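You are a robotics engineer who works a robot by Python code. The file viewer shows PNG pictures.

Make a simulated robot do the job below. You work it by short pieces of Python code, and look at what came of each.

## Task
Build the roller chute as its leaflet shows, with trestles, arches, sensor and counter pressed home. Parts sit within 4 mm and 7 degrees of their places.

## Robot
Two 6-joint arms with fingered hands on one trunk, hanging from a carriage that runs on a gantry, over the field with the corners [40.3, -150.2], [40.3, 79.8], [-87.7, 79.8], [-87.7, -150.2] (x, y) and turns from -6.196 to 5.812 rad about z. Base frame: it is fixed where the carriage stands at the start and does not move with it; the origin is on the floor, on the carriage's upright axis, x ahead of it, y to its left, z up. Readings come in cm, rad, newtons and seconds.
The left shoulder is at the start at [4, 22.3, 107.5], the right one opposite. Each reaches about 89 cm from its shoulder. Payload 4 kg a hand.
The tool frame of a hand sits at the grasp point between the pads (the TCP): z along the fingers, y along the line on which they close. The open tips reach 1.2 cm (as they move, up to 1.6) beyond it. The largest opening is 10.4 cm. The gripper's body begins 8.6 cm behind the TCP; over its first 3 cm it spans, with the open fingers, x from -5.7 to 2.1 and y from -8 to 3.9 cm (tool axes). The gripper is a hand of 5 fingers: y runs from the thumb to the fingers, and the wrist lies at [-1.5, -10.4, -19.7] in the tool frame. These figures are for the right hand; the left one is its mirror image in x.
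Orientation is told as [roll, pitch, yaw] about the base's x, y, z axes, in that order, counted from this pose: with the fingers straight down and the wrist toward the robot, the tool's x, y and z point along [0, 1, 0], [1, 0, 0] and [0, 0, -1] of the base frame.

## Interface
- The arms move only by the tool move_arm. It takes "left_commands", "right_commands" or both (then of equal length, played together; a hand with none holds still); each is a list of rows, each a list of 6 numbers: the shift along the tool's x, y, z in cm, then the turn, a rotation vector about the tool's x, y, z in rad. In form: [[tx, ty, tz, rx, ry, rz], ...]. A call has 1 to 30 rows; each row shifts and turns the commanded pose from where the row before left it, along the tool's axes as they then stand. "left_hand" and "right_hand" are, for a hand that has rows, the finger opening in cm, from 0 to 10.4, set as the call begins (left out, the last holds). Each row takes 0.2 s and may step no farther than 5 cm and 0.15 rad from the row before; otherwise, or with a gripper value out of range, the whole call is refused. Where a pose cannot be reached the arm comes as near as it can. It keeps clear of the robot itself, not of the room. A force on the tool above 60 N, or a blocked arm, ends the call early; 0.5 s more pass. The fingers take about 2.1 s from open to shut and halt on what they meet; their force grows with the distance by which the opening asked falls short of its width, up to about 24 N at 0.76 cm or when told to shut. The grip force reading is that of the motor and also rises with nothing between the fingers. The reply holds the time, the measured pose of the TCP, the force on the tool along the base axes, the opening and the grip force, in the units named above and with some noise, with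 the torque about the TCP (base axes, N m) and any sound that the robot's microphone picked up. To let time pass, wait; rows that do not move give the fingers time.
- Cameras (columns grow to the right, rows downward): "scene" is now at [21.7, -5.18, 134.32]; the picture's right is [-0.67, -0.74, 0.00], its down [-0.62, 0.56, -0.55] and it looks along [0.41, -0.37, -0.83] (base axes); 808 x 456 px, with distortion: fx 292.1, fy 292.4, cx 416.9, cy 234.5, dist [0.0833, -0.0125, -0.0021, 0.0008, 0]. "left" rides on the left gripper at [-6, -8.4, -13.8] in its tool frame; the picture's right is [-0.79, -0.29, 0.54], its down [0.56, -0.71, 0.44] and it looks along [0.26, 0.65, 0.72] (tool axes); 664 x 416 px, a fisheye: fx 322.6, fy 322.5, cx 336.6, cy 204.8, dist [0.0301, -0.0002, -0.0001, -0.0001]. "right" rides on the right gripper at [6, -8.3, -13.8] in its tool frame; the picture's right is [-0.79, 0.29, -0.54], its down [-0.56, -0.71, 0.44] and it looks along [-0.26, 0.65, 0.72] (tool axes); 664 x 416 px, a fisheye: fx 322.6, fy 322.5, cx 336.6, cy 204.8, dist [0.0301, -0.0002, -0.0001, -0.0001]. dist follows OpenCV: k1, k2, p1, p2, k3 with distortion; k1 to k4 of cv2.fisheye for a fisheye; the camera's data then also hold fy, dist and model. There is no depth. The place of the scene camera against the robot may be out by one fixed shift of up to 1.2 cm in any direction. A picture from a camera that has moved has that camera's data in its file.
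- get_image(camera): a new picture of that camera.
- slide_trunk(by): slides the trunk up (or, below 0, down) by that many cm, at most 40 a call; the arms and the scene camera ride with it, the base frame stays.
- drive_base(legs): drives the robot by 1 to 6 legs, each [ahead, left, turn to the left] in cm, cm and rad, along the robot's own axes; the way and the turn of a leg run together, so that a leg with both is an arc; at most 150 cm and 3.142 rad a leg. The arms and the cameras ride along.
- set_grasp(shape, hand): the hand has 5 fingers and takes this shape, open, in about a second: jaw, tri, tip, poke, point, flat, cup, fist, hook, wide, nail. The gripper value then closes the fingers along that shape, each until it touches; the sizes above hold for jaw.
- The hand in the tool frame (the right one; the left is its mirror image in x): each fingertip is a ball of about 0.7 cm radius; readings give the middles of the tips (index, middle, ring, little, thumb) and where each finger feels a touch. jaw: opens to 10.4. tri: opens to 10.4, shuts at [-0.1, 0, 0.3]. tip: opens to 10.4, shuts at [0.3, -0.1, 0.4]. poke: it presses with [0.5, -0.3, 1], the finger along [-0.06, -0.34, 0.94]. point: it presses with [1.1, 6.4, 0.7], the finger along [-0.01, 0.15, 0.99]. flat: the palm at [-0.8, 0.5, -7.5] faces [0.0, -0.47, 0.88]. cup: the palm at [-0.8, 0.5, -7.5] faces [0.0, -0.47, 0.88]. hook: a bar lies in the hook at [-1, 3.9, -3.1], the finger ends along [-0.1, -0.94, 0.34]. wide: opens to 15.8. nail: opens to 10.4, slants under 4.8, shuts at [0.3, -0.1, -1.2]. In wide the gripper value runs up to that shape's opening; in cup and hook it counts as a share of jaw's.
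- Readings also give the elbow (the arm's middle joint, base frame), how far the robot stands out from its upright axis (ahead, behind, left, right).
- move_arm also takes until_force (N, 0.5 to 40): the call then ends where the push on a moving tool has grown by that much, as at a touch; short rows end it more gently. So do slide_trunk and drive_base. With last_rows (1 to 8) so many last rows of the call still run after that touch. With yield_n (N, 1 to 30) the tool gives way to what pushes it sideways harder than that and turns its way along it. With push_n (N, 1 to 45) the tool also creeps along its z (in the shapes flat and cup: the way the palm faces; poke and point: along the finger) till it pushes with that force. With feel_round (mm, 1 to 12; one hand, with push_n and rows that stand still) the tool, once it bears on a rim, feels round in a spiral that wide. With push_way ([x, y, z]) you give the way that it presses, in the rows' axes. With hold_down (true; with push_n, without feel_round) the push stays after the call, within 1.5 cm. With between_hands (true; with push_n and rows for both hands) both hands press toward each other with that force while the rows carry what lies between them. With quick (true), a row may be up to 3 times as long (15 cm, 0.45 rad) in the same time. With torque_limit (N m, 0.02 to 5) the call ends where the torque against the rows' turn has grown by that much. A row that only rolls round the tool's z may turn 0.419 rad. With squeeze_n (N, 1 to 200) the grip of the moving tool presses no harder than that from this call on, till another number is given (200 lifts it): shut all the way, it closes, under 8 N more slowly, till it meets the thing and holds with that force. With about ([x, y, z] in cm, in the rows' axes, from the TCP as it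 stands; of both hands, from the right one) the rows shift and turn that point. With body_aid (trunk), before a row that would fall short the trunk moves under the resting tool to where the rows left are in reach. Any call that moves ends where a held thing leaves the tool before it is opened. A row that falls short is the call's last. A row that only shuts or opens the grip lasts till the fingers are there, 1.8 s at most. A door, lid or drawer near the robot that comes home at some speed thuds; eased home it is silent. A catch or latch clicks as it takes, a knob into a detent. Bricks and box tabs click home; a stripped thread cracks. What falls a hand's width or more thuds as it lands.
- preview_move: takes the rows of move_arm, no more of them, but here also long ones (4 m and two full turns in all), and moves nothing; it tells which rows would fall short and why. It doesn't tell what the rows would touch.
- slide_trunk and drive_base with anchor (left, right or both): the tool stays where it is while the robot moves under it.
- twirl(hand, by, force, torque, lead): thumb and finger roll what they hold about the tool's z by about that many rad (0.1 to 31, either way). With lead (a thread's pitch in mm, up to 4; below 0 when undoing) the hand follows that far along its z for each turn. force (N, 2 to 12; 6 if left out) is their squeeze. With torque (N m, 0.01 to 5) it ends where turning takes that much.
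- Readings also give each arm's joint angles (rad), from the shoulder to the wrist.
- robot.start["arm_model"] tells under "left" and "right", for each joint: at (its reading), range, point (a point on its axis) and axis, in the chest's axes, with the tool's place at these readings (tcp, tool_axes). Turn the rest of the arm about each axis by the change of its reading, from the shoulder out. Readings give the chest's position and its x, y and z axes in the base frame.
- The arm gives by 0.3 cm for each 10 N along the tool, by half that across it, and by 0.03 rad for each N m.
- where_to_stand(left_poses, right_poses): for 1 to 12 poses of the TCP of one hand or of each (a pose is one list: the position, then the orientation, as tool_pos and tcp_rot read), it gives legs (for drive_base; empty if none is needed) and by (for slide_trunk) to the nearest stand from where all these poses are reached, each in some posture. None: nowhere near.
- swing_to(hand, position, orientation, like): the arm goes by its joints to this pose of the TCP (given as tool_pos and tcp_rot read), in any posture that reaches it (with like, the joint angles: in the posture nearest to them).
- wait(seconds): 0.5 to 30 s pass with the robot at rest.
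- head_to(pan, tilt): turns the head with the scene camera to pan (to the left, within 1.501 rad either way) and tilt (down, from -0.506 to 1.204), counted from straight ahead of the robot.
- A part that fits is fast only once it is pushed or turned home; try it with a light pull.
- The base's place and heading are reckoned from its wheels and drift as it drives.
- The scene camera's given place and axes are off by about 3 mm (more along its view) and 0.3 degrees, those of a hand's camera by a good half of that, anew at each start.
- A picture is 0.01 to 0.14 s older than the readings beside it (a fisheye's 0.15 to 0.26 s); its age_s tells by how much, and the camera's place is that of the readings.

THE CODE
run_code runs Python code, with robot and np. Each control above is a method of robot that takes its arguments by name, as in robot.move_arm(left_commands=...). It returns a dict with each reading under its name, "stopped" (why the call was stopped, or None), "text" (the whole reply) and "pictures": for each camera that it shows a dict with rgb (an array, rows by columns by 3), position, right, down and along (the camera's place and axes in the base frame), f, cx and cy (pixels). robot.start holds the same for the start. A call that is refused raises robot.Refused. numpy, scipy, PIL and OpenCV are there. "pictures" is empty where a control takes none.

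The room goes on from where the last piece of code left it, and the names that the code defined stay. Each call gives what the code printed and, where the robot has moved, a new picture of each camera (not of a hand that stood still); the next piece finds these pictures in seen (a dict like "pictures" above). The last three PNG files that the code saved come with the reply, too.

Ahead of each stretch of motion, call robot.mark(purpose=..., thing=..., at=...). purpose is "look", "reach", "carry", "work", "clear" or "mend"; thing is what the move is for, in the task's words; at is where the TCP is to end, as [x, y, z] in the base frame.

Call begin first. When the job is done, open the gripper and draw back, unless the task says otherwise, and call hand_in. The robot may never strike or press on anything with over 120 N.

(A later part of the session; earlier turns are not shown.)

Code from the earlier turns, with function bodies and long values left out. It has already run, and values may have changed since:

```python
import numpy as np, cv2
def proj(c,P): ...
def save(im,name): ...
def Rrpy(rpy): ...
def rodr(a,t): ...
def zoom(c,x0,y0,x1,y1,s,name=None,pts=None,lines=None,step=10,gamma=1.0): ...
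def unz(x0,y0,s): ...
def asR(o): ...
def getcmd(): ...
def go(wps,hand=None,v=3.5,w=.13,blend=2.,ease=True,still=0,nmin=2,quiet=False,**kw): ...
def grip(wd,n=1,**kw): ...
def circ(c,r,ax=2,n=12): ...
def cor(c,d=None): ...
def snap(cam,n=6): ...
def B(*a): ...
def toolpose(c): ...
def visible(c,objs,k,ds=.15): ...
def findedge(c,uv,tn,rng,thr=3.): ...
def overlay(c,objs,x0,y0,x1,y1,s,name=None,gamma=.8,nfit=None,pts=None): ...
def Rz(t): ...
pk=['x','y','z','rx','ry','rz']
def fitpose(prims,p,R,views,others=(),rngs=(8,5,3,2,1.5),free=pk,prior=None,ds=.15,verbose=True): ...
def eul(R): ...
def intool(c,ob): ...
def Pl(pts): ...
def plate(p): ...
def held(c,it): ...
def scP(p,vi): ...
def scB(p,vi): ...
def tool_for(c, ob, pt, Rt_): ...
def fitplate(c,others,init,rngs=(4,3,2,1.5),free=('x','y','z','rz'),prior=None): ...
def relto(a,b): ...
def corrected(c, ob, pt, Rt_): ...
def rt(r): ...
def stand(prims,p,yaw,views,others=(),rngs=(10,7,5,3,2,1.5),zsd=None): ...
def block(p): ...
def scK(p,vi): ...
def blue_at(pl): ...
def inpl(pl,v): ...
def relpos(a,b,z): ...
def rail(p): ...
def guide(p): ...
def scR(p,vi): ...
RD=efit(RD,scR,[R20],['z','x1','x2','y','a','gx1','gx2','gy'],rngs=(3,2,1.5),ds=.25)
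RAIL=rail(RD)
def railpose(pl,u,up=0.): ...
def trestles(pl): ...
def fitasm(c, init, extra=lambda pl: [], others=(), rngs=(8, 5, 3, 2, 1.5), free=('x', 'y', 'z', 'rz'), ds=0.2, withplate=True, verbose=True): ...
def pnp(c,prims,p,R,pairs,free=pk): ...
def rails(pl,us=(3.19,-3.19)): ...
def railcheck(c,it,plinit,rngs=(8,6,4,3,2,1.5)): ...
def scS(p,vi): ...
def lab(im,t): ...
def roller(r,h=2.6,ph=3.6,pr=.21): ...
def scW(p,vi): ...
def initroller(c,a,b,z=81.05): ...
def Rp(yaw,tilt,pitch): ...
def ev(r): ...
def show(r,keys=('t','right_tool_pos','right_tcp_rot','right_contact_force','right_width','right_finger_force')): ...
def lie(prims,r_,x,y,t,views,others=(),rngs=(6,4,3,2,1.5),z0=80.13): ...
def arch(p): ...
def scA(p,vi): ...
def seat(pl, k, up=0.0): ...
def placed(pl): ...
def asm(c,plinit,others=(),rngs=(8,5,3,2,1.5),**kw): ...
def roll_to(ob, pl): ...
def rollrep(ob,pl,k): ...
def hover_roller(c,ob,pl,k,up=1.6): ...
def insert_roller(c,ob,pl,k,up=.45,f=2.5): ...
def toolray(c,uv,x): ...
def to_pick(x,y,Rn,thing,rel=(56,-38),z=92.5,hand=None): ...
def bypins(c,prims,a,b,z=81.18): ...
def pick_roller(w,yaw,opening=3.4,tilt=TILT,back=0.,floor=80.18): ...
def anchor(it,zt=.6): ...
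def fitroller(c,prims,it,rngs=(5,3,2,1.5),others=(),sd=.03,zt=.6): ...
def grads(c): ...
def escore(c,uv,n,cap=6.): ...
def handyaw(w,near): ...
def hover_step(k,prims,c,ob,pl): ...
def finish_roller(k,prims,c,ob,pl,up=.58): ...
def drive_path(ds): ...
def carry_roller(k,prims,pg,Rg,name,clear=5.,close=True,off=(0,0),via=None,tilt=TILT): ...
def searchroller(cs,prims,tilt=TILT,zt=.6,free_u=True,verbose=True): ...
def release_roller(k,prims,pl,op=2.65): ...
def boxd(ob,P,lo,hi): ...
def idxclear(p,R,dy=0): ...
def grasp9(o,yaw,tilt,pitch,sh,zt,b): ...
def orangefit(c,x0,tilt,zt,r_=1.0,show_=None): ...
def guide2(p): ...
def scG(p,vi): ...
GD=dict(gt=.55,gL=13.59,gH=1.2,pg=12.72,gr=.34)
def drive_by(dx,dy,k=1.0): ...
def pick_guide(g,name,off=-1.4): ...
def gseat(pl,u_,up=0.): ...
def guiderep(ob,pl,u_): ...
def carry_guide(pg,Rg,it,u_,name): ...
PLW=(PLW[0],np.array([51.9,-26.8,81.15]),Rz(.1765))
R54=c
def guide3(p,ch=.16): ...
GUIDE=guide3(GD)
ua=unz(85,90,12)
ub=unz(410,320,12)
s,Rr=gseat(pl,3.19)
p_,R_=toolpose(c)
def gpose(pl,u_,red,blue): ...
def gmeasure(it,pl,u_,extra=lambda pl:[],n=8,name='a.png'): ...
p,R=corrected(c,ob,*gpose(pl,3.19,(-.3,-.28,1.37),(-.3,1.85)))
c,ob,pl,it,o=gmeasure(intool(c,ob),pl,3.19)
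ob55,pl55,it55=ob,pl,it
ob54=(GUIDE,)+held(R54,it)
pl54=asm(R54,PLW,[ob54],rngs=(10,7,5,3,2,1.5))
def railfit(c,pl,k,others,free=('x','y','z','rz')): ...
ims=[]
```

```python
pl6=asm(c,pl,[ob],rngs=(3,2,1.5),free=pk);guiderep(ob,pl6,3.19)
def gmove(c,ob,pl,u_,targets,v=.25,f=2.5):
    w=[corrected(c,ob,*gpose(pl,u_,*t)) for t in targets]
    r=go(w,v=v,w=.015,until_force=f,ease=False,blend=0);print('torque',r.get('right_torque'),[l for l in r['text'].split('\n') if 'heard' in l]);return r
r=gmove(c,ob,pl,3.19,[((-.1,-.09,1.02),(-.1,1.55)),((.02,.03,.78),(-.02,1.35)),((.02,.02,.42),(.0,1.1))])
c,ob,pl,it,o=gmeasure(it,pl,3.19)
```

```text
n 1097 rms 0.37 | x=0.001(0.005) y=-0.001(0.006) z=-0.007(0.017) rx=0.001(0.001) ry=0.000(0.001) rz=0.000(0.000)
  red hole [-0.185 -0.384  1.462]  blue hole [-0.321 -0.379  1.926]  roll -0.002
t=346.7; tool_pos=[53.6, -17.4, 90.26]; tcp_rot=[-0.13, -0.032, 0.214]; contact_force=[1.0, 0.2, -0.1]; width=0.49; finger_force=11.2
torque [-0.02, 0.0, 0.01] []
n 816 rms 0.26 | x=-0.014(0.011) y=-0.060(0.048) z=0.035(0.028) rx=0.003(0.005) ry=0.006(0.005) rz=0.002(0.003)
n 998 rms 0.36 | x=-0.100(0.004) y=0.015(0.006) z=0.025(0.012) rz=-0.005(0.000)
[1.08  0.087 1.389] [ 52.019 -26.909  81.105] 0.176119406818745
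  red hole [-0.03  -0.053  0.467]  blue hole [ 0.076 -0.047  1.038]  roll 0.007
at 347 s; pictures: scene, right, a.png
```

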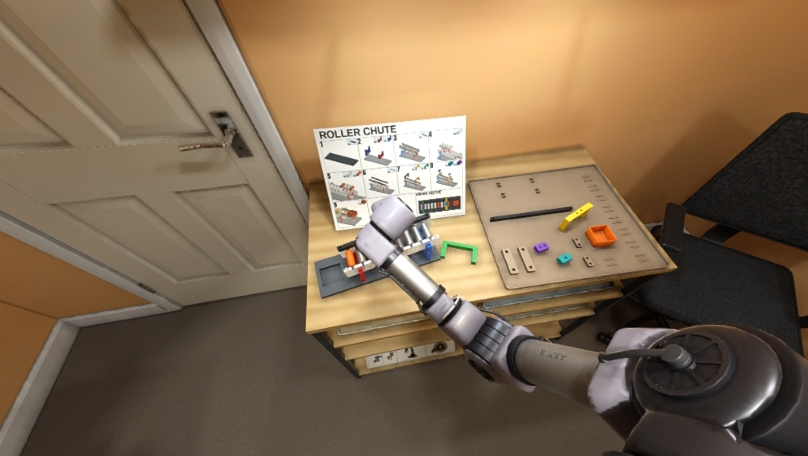

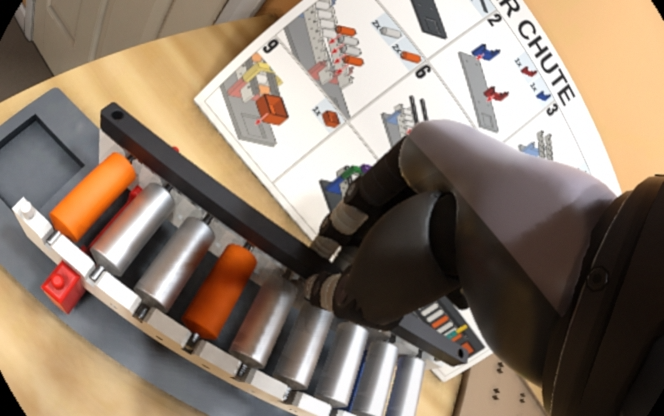

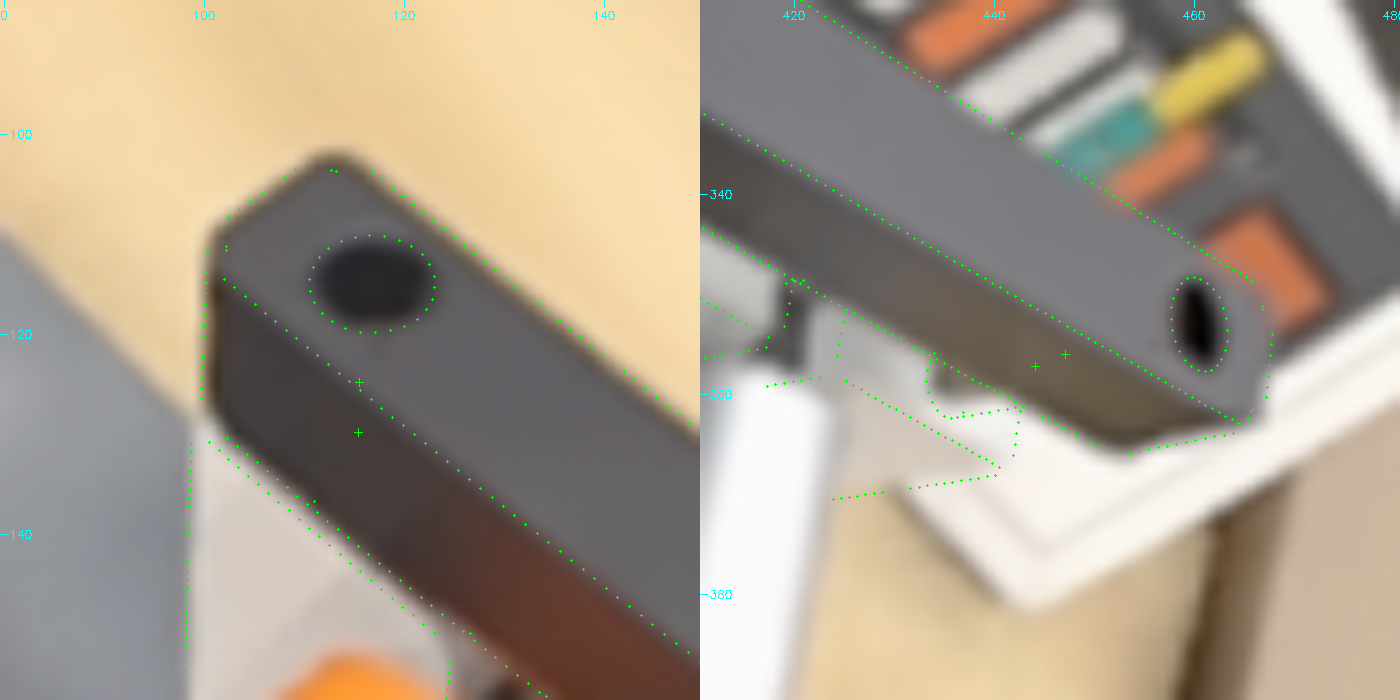

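```python
r=gmove(c,ob,pl,3.19,[((0,0,.45),(.02,.8)),((0,0,.38),(.03,.5)),((0,0,.16),(.03,.16))],v=.2)
print(r.get('right_touch'))
c,ob,pl,it,o=gmeasure(it,pl,3.19)
```

```text
t=348.0; tool_pos=[53.41, -17.35, 89.79]; tcp_rot=[-0.107, -0.04, 0.212]; contact_force=[1.9, -0.4, 0.0]; width=0.45; finger_force=11.6
torque [-0.01, -0.02, 0.05] []
[[0.59, 0.4, 0.38], [-0.94, 0.31, 0.28], None, None, [0.01, -0.64, 0.32]]
n 825 rms 0.22 | x=-0.029(0.011) y=0.016(0.045) z=-0.016(0.026) rx=0.004(0.005) ry=-0.047(0.005) rz=0.001(0.003)
n 991 rms 0.33 | x=0.071(0.004) y=0.005(0.006) z=-0.046(0.011) rz=-0.000(0.000)
[1.103 0.062 1.402] [ 52.086 -26.906  81.059] 0.1756353300575594
  red hole [0.019 0.038 0.179]  blue hole [-0.     0.039  0.303]  roll -0.049
at 348 s; pictures: scene, right, a.png
```

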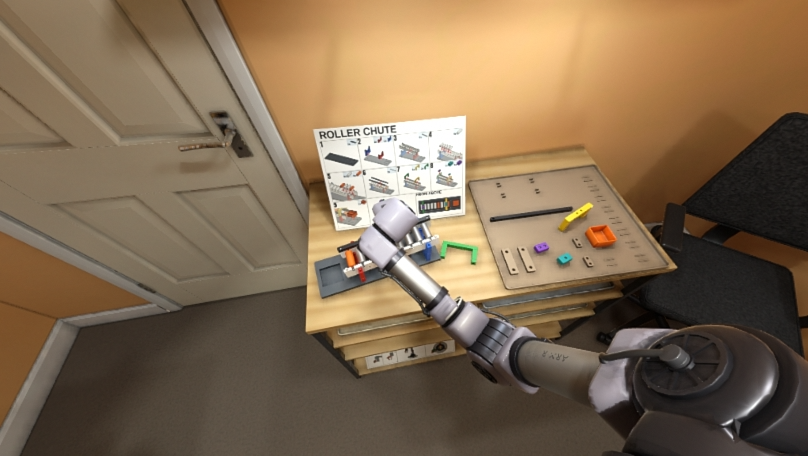

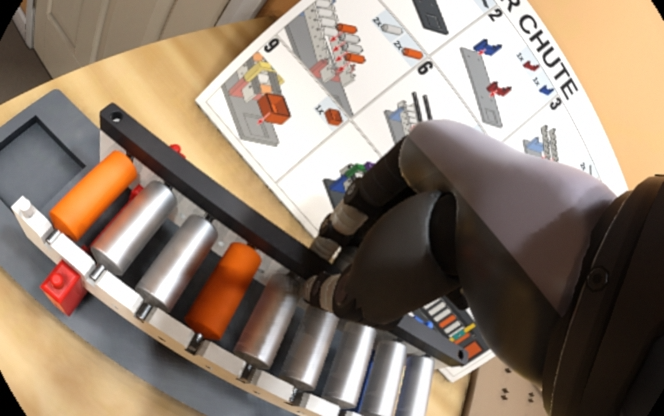

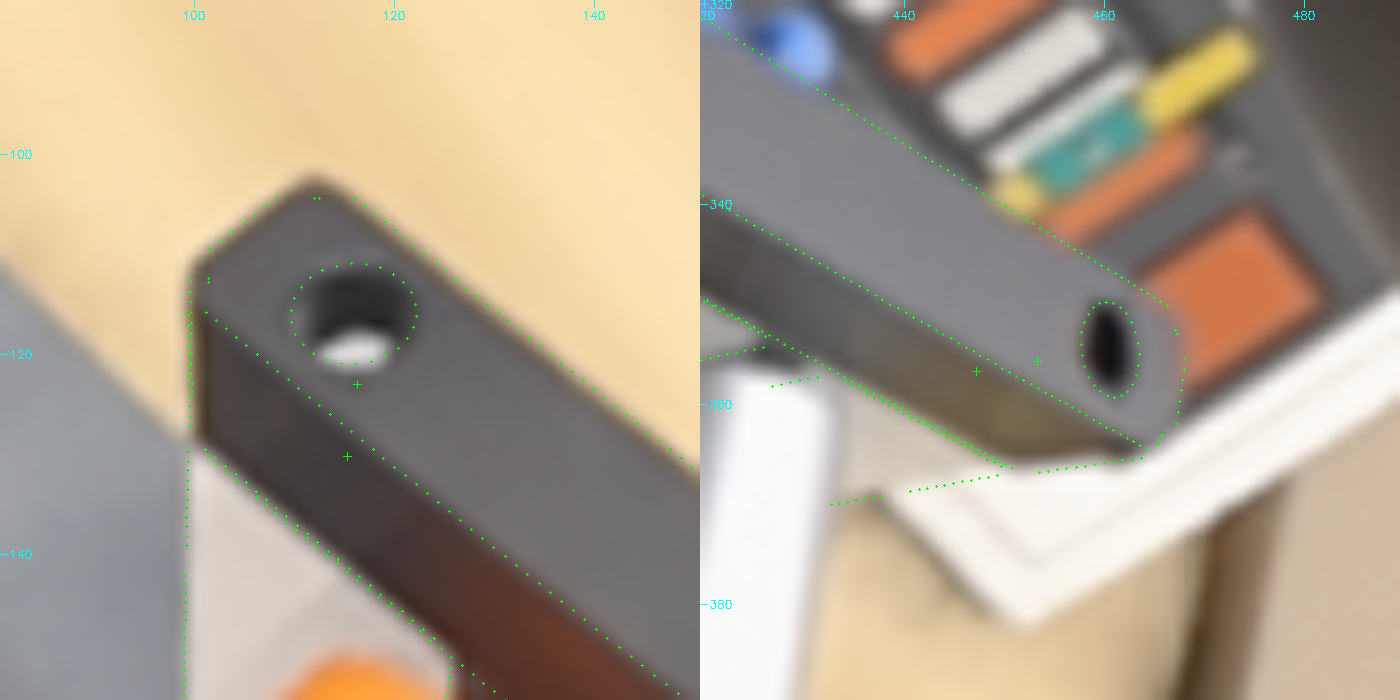

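```python
p,R=getcmd();s,Rr=gseat(pl,3.19)
r=go([(p+Rr@[.07,0,-.22],R)],v=.12,until_force=3,ease=False);print(r.get('right_touch'))
p,R=getcmd();robot.mark(purpose='clear',thing='guide 1',at=(p+[0,0,3.5]).tolist())
r=grip(2.2)
r=go([(p+Rr@[0,0,1.5],R),(p+Rr@[0,0,3.6],R)],v=1.8,blend=0)
c=snap('right',8);G1c=c
g=fitpose(GUIDE,s,Rr,[c],rails(pl)+placed(pl),rngs=(5,3,2,1.5),ds=.08);pl=asm(c,pl,[g],rngs=(6,4,3,2,1.5));guiderep(g,pl,3.19);PLW=pl
overlay(c,[g]+rails(pl)+placed(pl)+trestles(pl),20,60,520,416,3,'a.png',nfit=1)
```

```text
t=349.3; tool_pos=[53.54, -17.41, 89.68]; tcp_rot=[-0.107, -0.04, 0.212]; contact_force=[-0.7, -0.9, 1.0]; width=0.45; finger_force=11.6
   >> ["stopped in row 2 (right hand): the force on the tool changed by as much as was asked; the commanded pose now lies on the row's line, as far along as the tool got"]
[[0.67, 0.44, 0.49], [-1.02, 0.27, 0.32], None, None, [-0.08, -0.64, 0.3]]
t=350.7; tool_pos=[53.54, -17.39, 89.64]; tcp_rot=[-0.107, -0.04, 0.212]; contact_force=[-0.3, -0.3, 0.6]; width=1.95; finger_force=0.1
[[0.73, 1.79, 0.44], [-1.04, 1.7, 0.2], [-2.6, -0.72, -5.71], [-4.21, -0.9, -6.26], [0.01, -1.93, 0.23]] []
t=351.7; tool_pos=[53.42, -16.98, 93.46]; tcp_rot=[-0.107, -0.04, 0.212]; contact_force=[-0.2, -0.2, 0.1]; width=1.95; finger_force=0.1
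n 836 rms 0.19 | x=0.087(0.011) y=-0.015(0.051) z=0.200(0.035) rx=-0.004(0.006) ry=0.009(0.005) rz=-0.002(0.003)
n 1071 rms 0.35 | x=0.069(0.005) y=-0.088(0.007) z=0.039(0.016) rz=-0.000(0.000)
  red hole [0.038 0.054 0.143]  blue hole [0.023 0.054 0.191]  roll 0.010
at 352 s; pictures: scene, right, a.png
```

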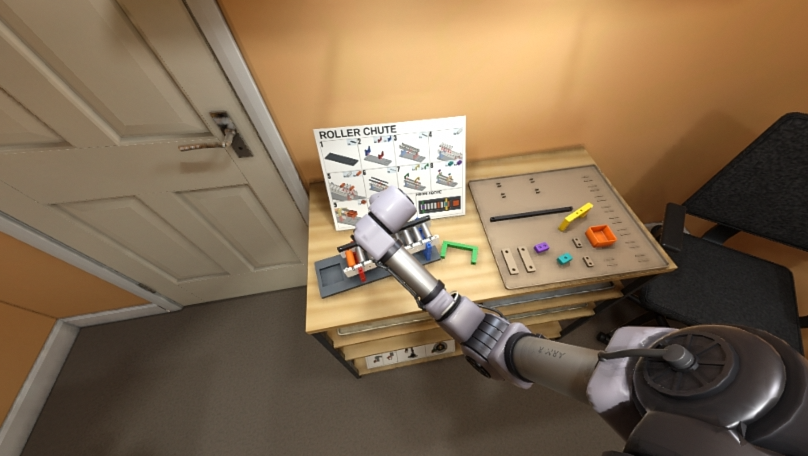

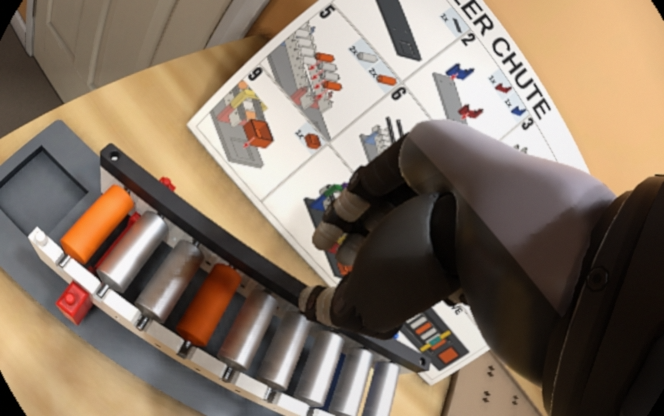

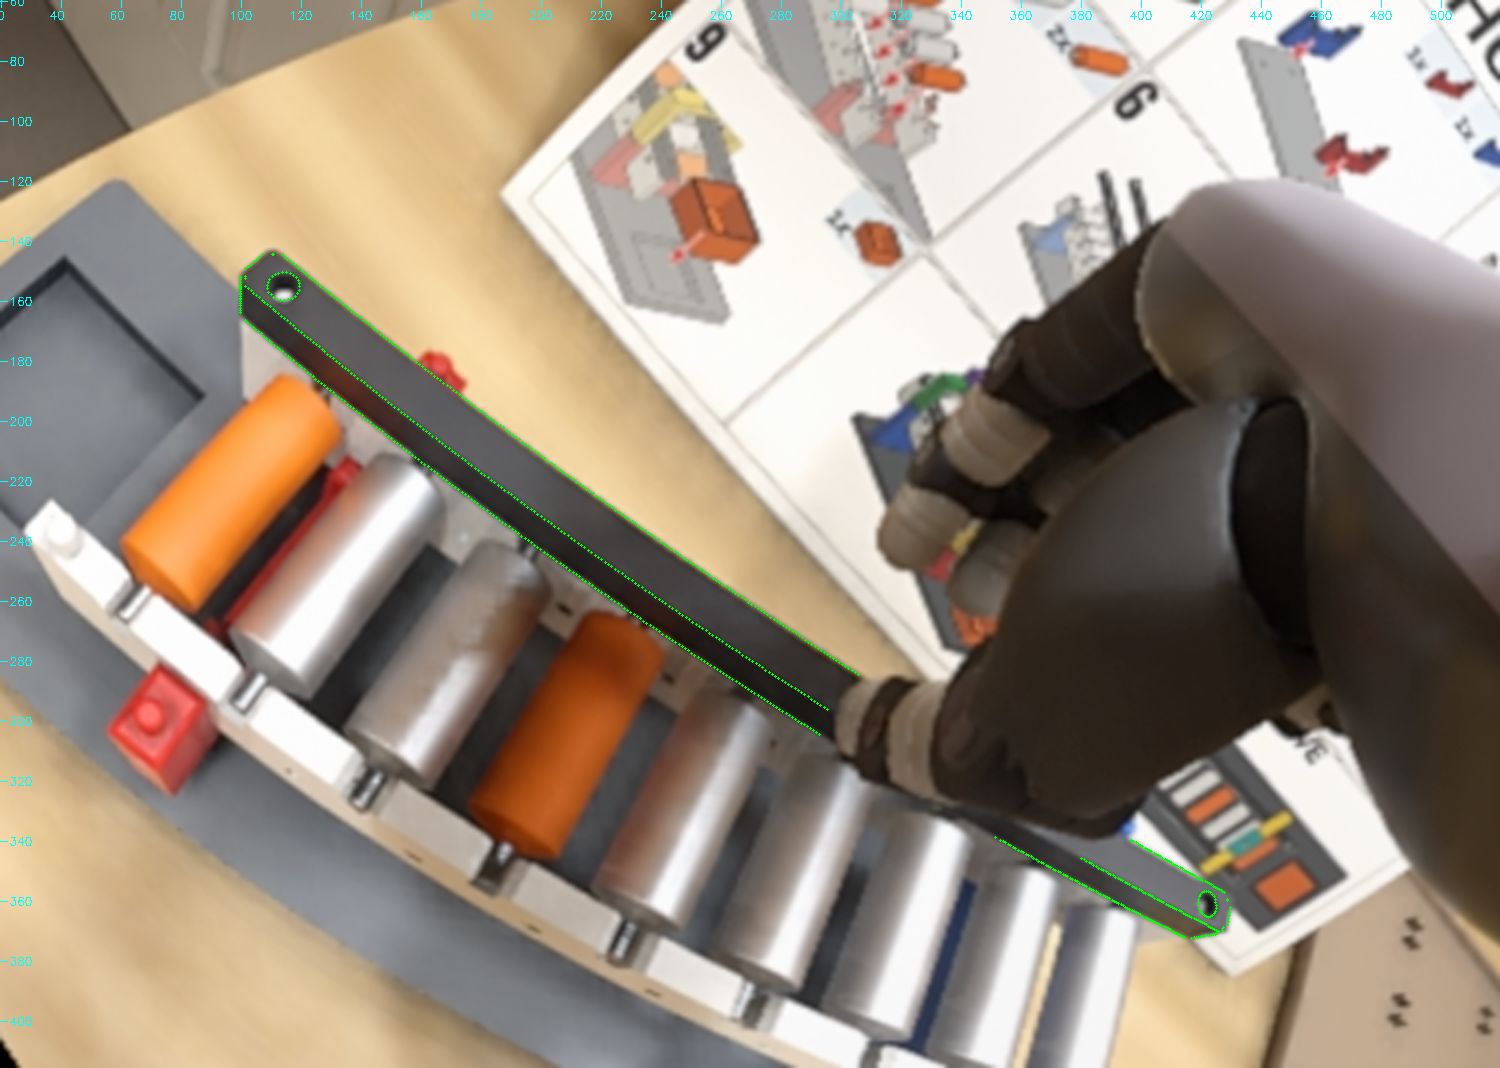

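```python
Rg=Rrpy([0,.02,-.016])
R56=to_pick(57.8,-65.2,Rg,'guide 2',z=93.)
g2=fitpose(GUIDE,[57.85,-64.0,80.2],Rz(-.015),[R56],rngs=(8,5,3,2,1.5),free=('x','y','z','rz'),prior={'z':(0,.1)});print(g2[1],eul(g2[2]),R56['tips'])
overlay(R56,[g2],0,100,500,416,3,'a.png')
```

```text
t=352.8; tool_pos=[53.38, -17.87, 93.21]; tcp_rot=[-0.009, 0.02, -0.019]; contact_force=[0.2, -0.3, -0.8]; width=1.95; finger_force=0.1
t=355.8; tool_pos=[57.92, -64.48, 93.26]; tcp_rot=[-0.006, 0.022, -0.011]; contact_force=[-0.3, 0.0, 0.4]; width=1.95; finger_force=0.1
n 582 rms 0.16 | x=0.106(0.014) y=-0.112(0.022) z=-0.036(0.044) rz=0.002(0.001)
[ 57.956 -64.112  80.164] [ 0.     0.    -0.013] [[0.73, 1.79, 0.44], [-1.04, 1.7, 0.2], [-2.61, -0.73, -5.51], [-4.21, -0.9, -6.26], [0.01, -1.93, 0.23]]
at 356 s; pictures: scene, right, left, a.png
```

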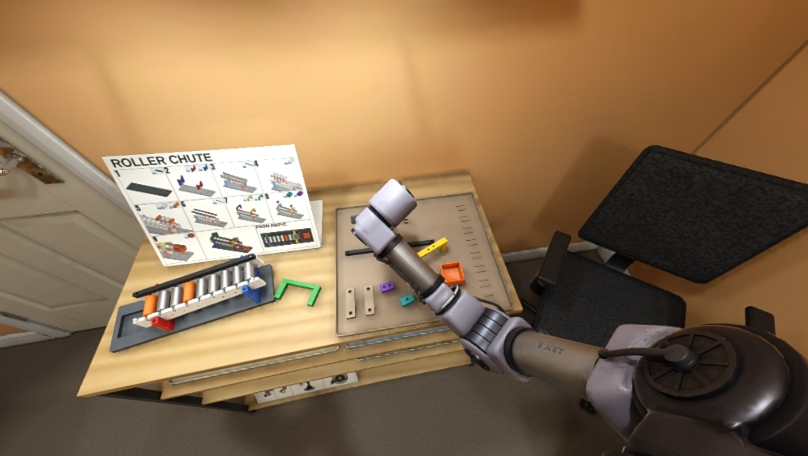

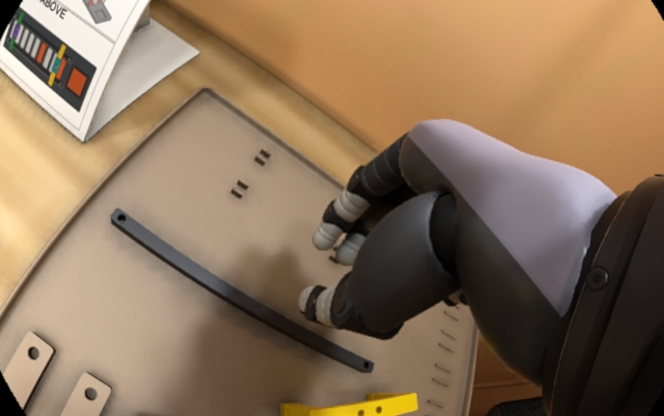

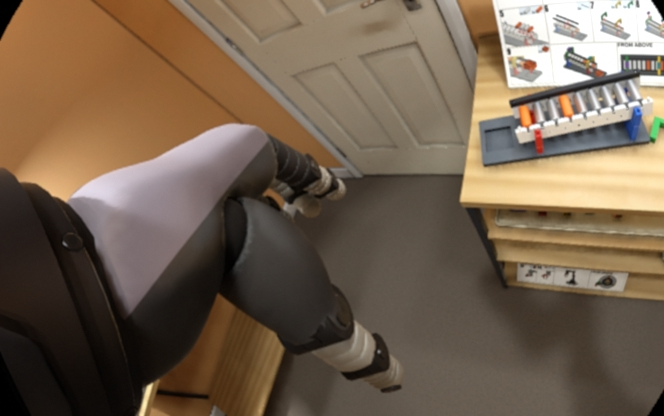

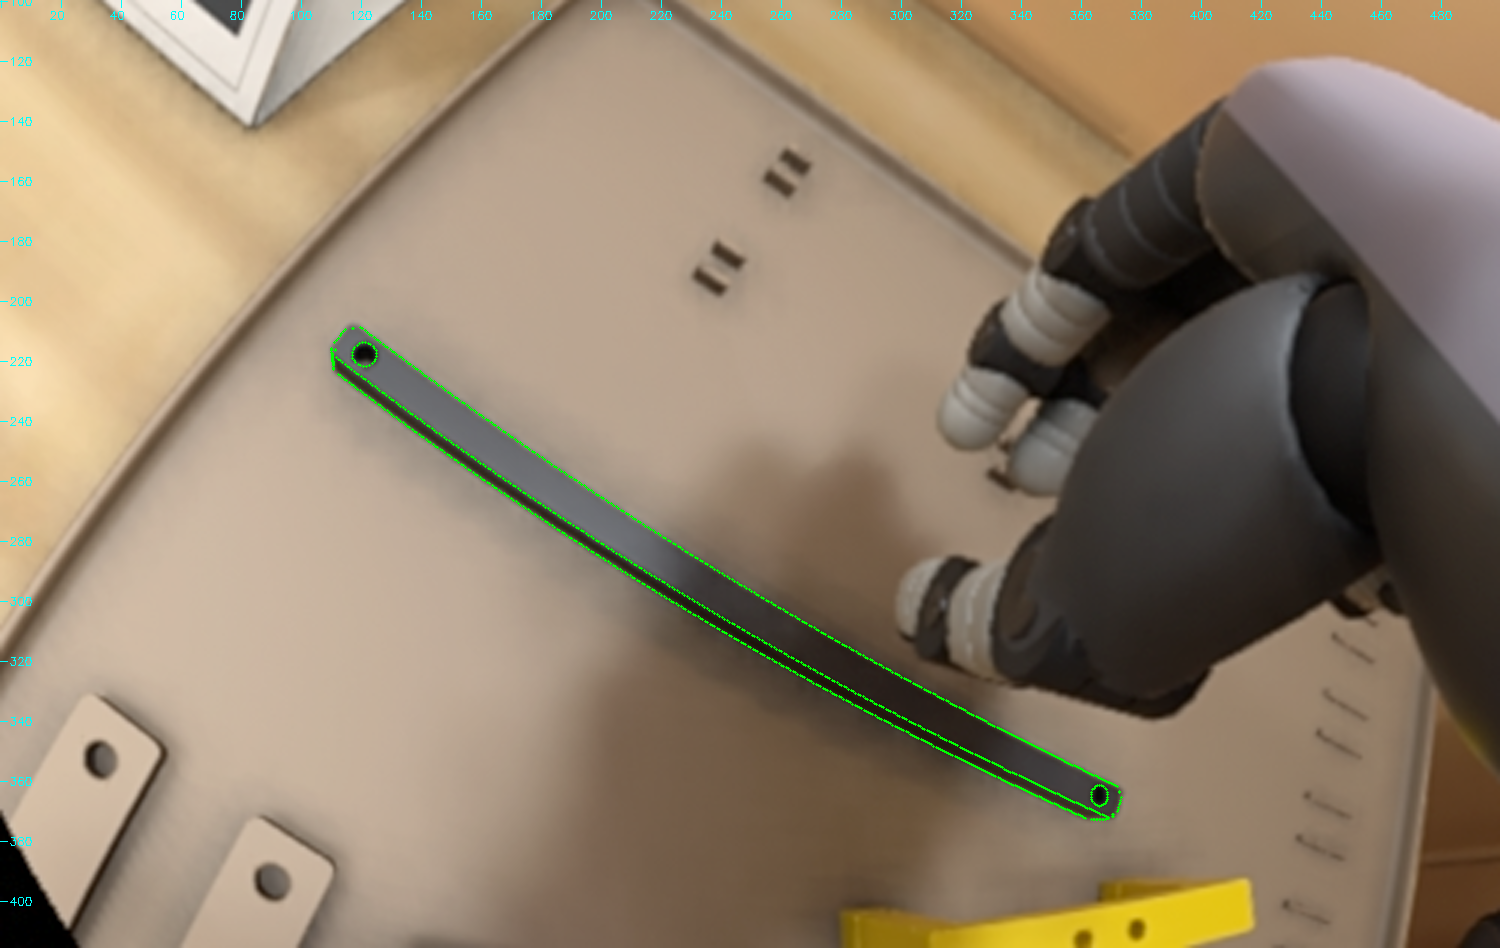

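```python
yaw=eul(g2[2])[2];Rg=Rrpy([0,.015,yaw]);pg=inpl(g2,[-.02,-1.23,0]);pg[2]=81.47
robot.mark(purpose='reach',thing='guide 2',at=pg.tolist())
r=go([(pg+[0,0,3.],Rg),(pg+[0,0,.7],Rg)],v=3,quiet=True)
r=go([(pg,Rg)],v=.25,until_force=2.5,ease=False);t=r.get('right_touch');print(t)
assert r['right_tool_pos'][2]<81.72
r=grip(0,squeeze_n=12)
c=snap('right',6);g=fitpose(GUIDE,g2[1],g2[2],[c],rngs=(6,4,3,2,1.5),free=('x','y','z','rz'));it=intool(c,g);print(it[0],eul(g[2]),g[1])
overlay(c,[g],60,100,520,400,3,'a.png')
```

```text
t=358.7; tool_pos=[57.89, -65.28, 81.63]; tcp_rot=[-0.003, 0.013, -0.009]; contact_force=[-0.7, 0.2, 0.9]; width=1.95; finger_force=0.1
[[1.08, 1.89, 1.13], None, None, None, None]
t=359.8; tool_pos=[57.87, -65.32, 81.62]; tcp_rot=[-0.003, 0.013, -0.011]; contact_force=[0.9, -0.9, 3.6]; width=0.4; finger_force=12.1
[[0.58, 0.98, 0.4], [-0.98, 1.0, 0.4], [-2.59, -0.67, -5.74], [-4.18, -0.98, -6.32], [-0.02, -1.04, 0.38]] [('right_touch', [[0.79, 0.66, 0.74], [-1.01, 0.48, 0.43], None, None, [0.0, -0.64, 0.36]])]
n 432 rms 0.19 | x=0.020(0.014) y=0.067(0.019) z=-0.002(0.025) rz=0.011(0.000)
[1.164 0.084 1.448] [ 0.     0.    -0.002] [ 57.976 -64.046  80.162]
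at 360 s; pictures: scene, right, a.png
```

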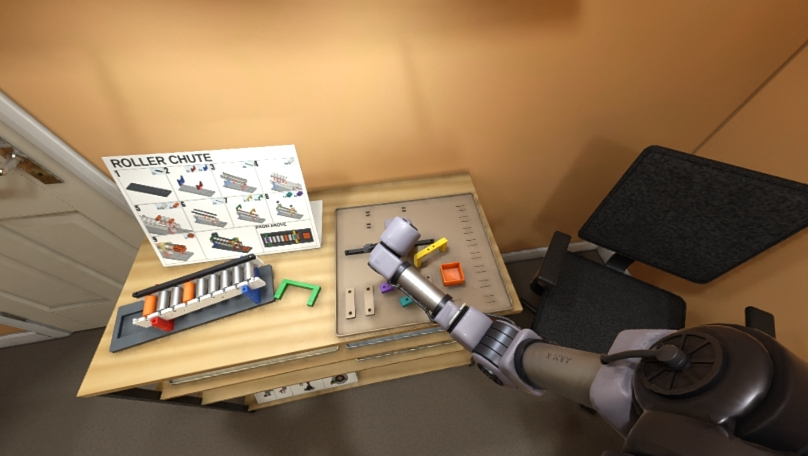

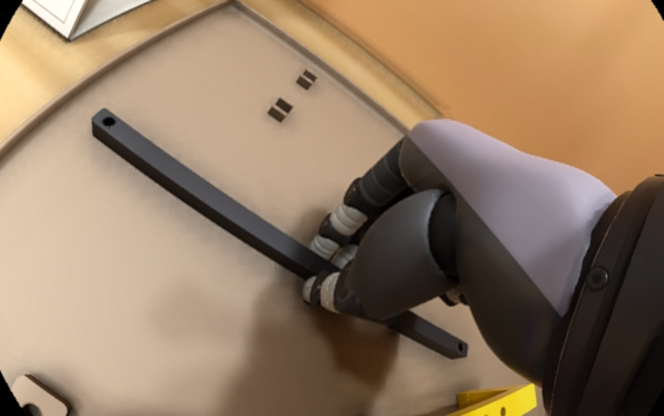

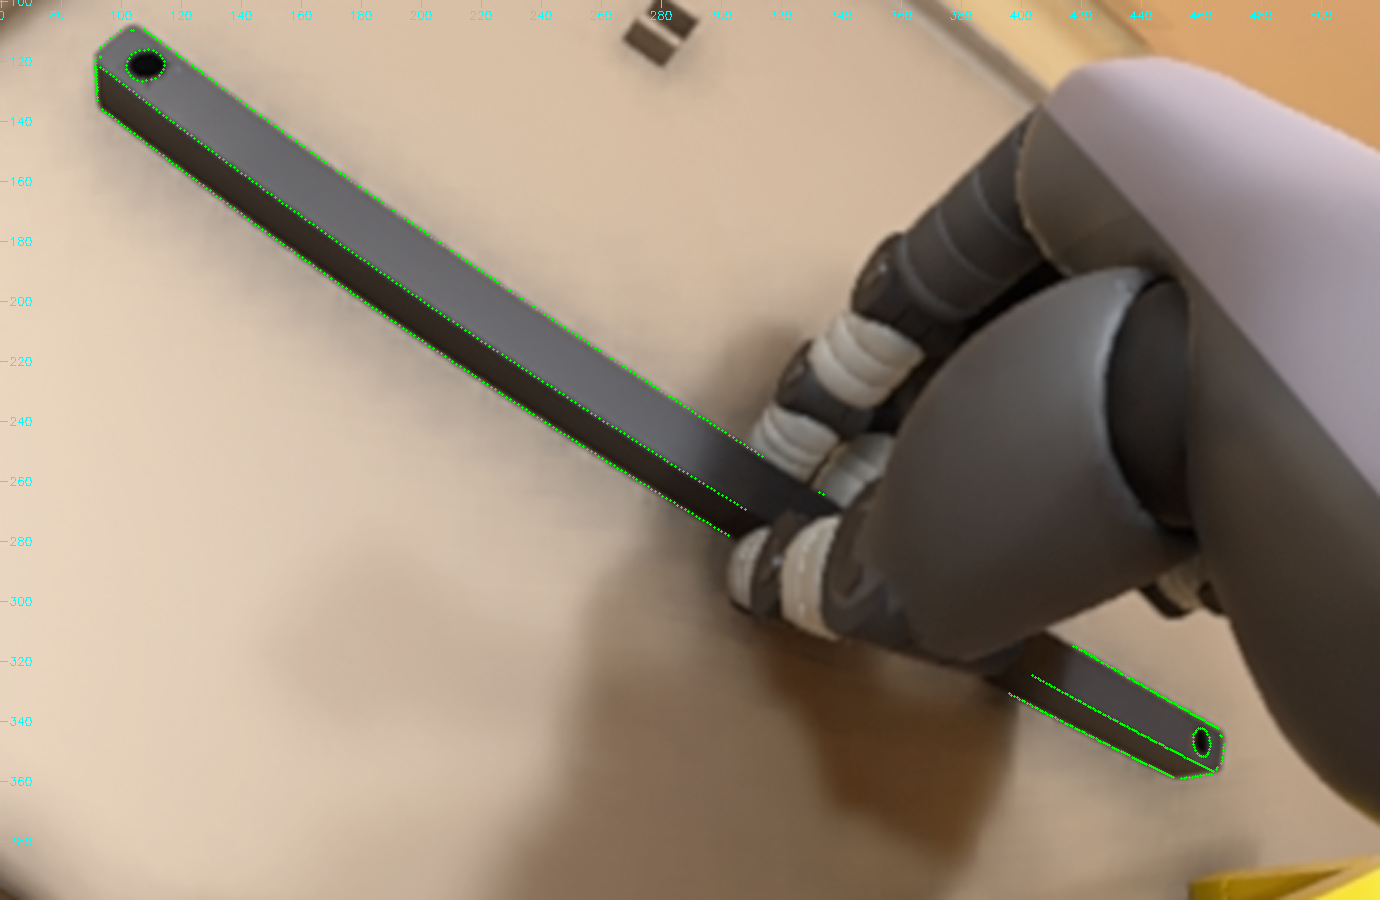

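```python
def gfit(c,it):
    best=None;cc=cor(c)
    for v in (-.03,0,.02,.04,.06,.09):
      for w_ in (0,.02):
        p_,R_=held(c,(it[0],rodr([0,1,0],w_)@rodr([0,0,1],-v)@it[1]))
        ob=fitpose(GUIDE,p_,R_,[c],rngs=(5,3,2,1.5),ds=.2,verbose=False,prior={'ry':(0,.1),'z':(0,.3)})
        ok,Pw,T,cn=visible(cc,[ob],0,.1);uv=proj(cc,Pw[ok]);tn=proj(cc,Pw[ok]+.01*T[ok])-uv;tn/=np.linalg.norm(tn,axis=1)[:,None]
        e,n,g,wt=findedge(cc,uv,tn,1.);sc=(g*wt*np.exp(-((e-uv)**2).sum(1)/.5)).mean()
        if best is None or sc>best[0]: best=(sc,ob)
    print('score %.2f'%best[0]);return fitpose(GUIDE,best[1][1],best[1][2],[c],rngs=(2,1.5),ds=.08)
itn=(it[0],it55[1])
s,Rr=gseat(PLW,-3.19);Rc=Rr@itn[1].T;tgt=s-Rc@itn[0];pg=getcmd()[0]
robot.mark(purpose='carry',thing='guide 2',at=tgt.tolist())
ph=relpos(56,-38,93.8)
r=go([(pg+[0,0,1.2],Rg)],v=.6,ease=False,quiet=True);t=r.get('right_touch');print(t);assert t and t[4] and (t[0] or t[1])
r=go([(pg+[0,0,6.5],Rg),(ph,Rc)],v=2.2,w=.08);t=r.get('right_touch');print(t);assert t and t[4] and (t[0] or t[1])
r=drive_by(*(tgt[:2]-ph[:2]));print(r.get('right_touch'))
c=snap('right',8);R57=c
ob=gfit(c,it);it=intool(c,ob);print(it[0],eul(ob[2]))
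def g1at(pl): return [(GUIDE,)+gseat(pl,3.19,.1)]
pl=asm(c,PLW,[ob]+g1at(PLW),rngs=(10,7,5,3,2,1.5));print(pl[1],eul(pl[2])[2]);guiderep(ob,pl,-3.19)
ra=railfit(c,pl,1,[ob]+g1at(pl),free=('x','y','rz'))
overlay(c,[ob,pl]+trestles(pl)+rails(pl)+placed(pl)+g1at(pl),20,60,520,416,3,'a.png')
```

```text
[[0.5, 0.51, 0.38], [-1.0, 0.46, 0.32], None, None, [-0.02, -0.57, 0.29]]
t=362.6; tool_pos=[57.81, -64.41, 93.81]; tcp_rot=[-0.108, -0.035, 0.211]; contact_force=[0.8, -0.3, -0.3]; width=0.43; finger_force=12.1
[[0.58, 0.47, 0.36], [-0.99, 0.49, 0.38], None, None, [-0.14, -0.61, 0.32]]
t=365.6; tool_pos=[47.96, -19.47, 93.86]; tcp_rot=[-0.107, -0.033, 0.206]; contact_force=[-0.5, -0.6, 0.1]; width=0.42; finger_force=12.2
[[0.63, 0.51, 0.43], [-0.99, 0.47, 0.38], None, None, [-0.02, -0.62, 0.32]]
score 0.85
n 833 rms 0.23 | x=-0.002(0.010) y=-0.006(0.044) z=0.007(0.027) rx=0.000(0.004) ry=-0.000(0.005) rz=0.000(0.003)
[1.195 0.192 1.396] [-0.116 -0.017  0.202]
n 1388 rms 0.33 | x=0.008(0.005) y=0.212(0.006) z=0.021(0.012) rz=0.001(0.000)
[ 52.166 -26.781  81.119] 0.17604647075385674
  red hole [ 0.462 -1.511  3.947]  blue hole [ 1.057 -1.502  4.275]  roll -0.020
n 1884 rms 0.38 | x=-0.003(0.003) y=0.024(0.005) rz=0.001(0.000)
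   peg 1 [-0.014  0.024  0.002]
   peg -1 [0.016 0.024 0.002]
at 366 s; pictures: scene, right, left, a.png
```

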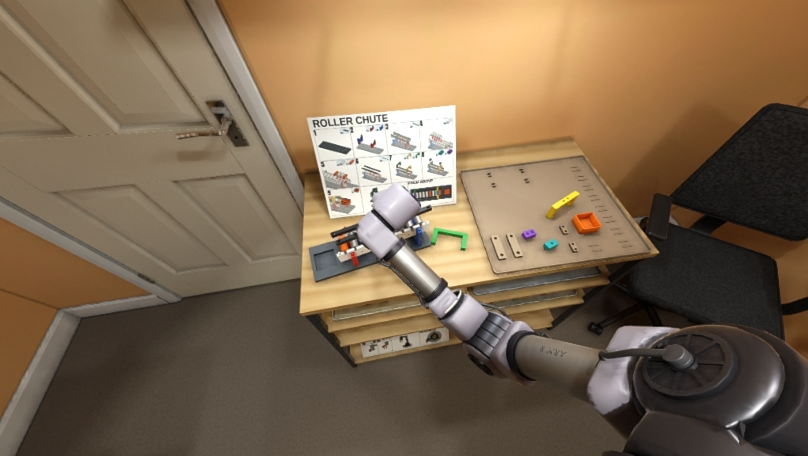

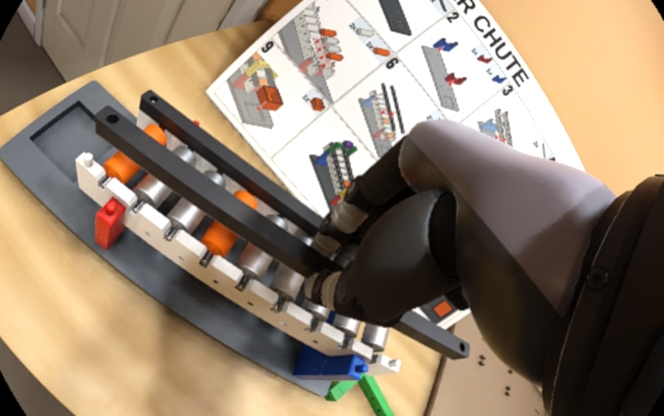

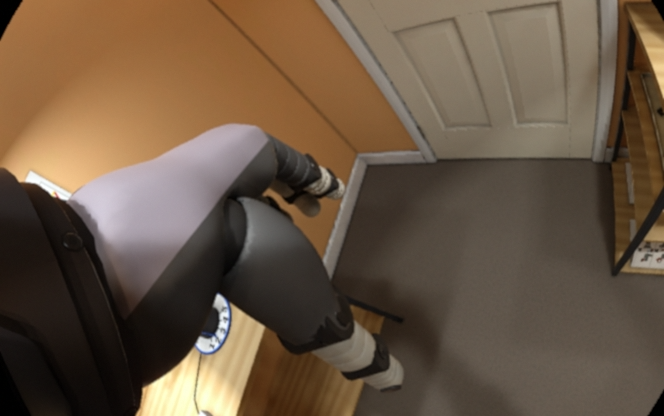

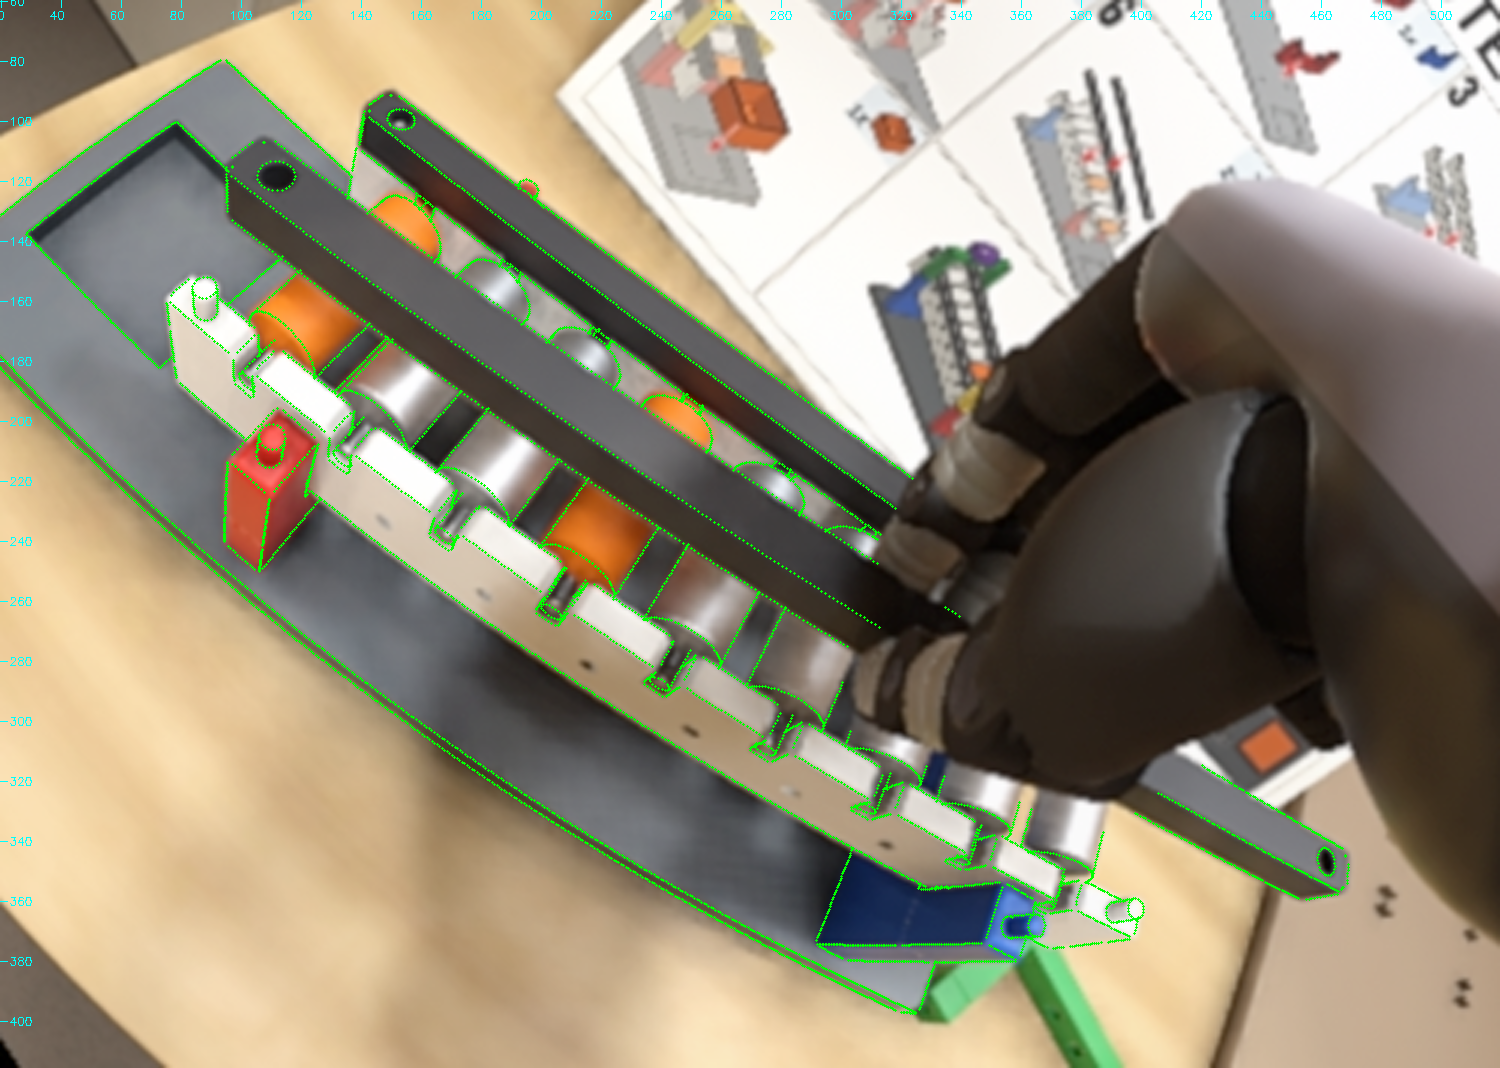

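```python
p,R=corrected(c,ob,*gpose(pl,-3.19,(-.25,-.25,1.42),(-.2,1.9)))
r=go([(p,R)],v=1.,w=.04,still=1)
c,ob,pl,it,o=gmeasure(it,pl,-3.19,extra=g1at)
```

```text
t=367.4; tool_pos=[46.84, -18.62, 91.23]; tcp_rot=[-0.11, -0.016, 0.187]; contact_force=[-0.1, -0.3, -0.4]; width=0.39; finger_force=12.1
n 837 rms 0.20 | x=-0.007(0.010) y=-0.065(0.044) z=0.038(0.027) rx=0.004(0.005) ry=-0.001(0.005) rz=-0.004(0.003)
n 1257 rms 0.33 | x=-0.020(0.005) y=-0.136(0.006) z=-0.124(0.011) rz=-0.000(0.000)
[1.128 0.174 1.365] [ 52.144 -26.918  80.995] 0.17581639969690463
  red hole [-0.246 -0.158  1.614]  blue hole [-0.224 -0.157  1.867]  roll -0.000
at 367 s; pictures: scene, right, a.png
```

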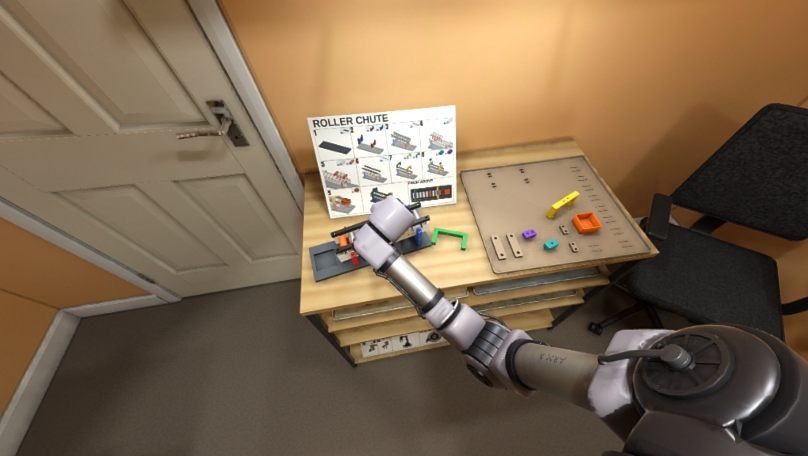

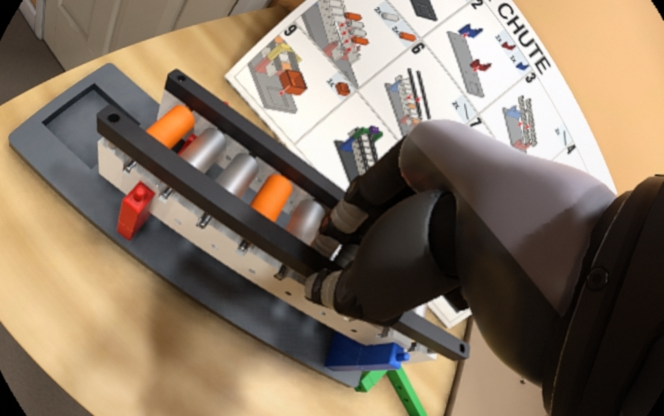

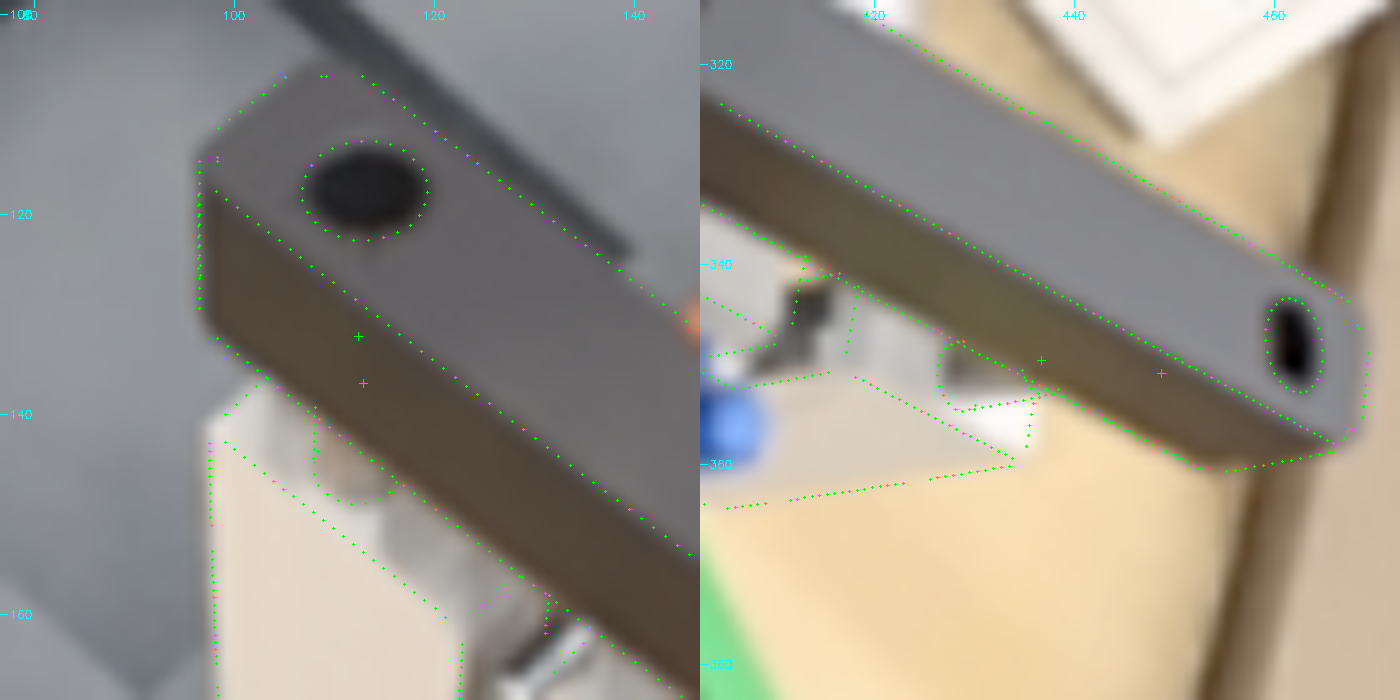

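```python
r=gmove(c,ob,pl,-3.19,[((-.1,-.07,1.1),(-.1,1.6)),((.01,.03,.85),(-.02,1.4)),((.01,.03,.48),(.01,1.18))])
c,ob,pl,it,o=gmeasure(it,pl,-3.19,extra=g1at)
```

```text
t=368.5; tool_pos=[47.12, -18.59, 90.42]; tcp_rot=[-0.13, -0.018, 0.185]; contact_force=[-0.3, 0.5, 0.2]; width=0.39; finger_force=11.8
torque [0.03, -0.04, 0.0] []
n 830 rms 0.22 | x=-0.004(0.010) y=0.019(0.044) z=-0.016(0.028) rx=-0.001(0.005) ry=0.002(0.005) rz=0.003(0.003)
n 1212 rms 0.34 | x=0.057(0.005) y=0.067(0.006) z=0.039(0.011) rz=-0.001(0.000)
[1.15  0.173 1.378] [ 52.194 -26.852  81.034] 0.1750590988567668
  red hole [-0.007  0.009  0.626]  blue hole [0.106 0.021 1.401]  roll 0.000
at 369 s; pictures: scene, right, a.png
```

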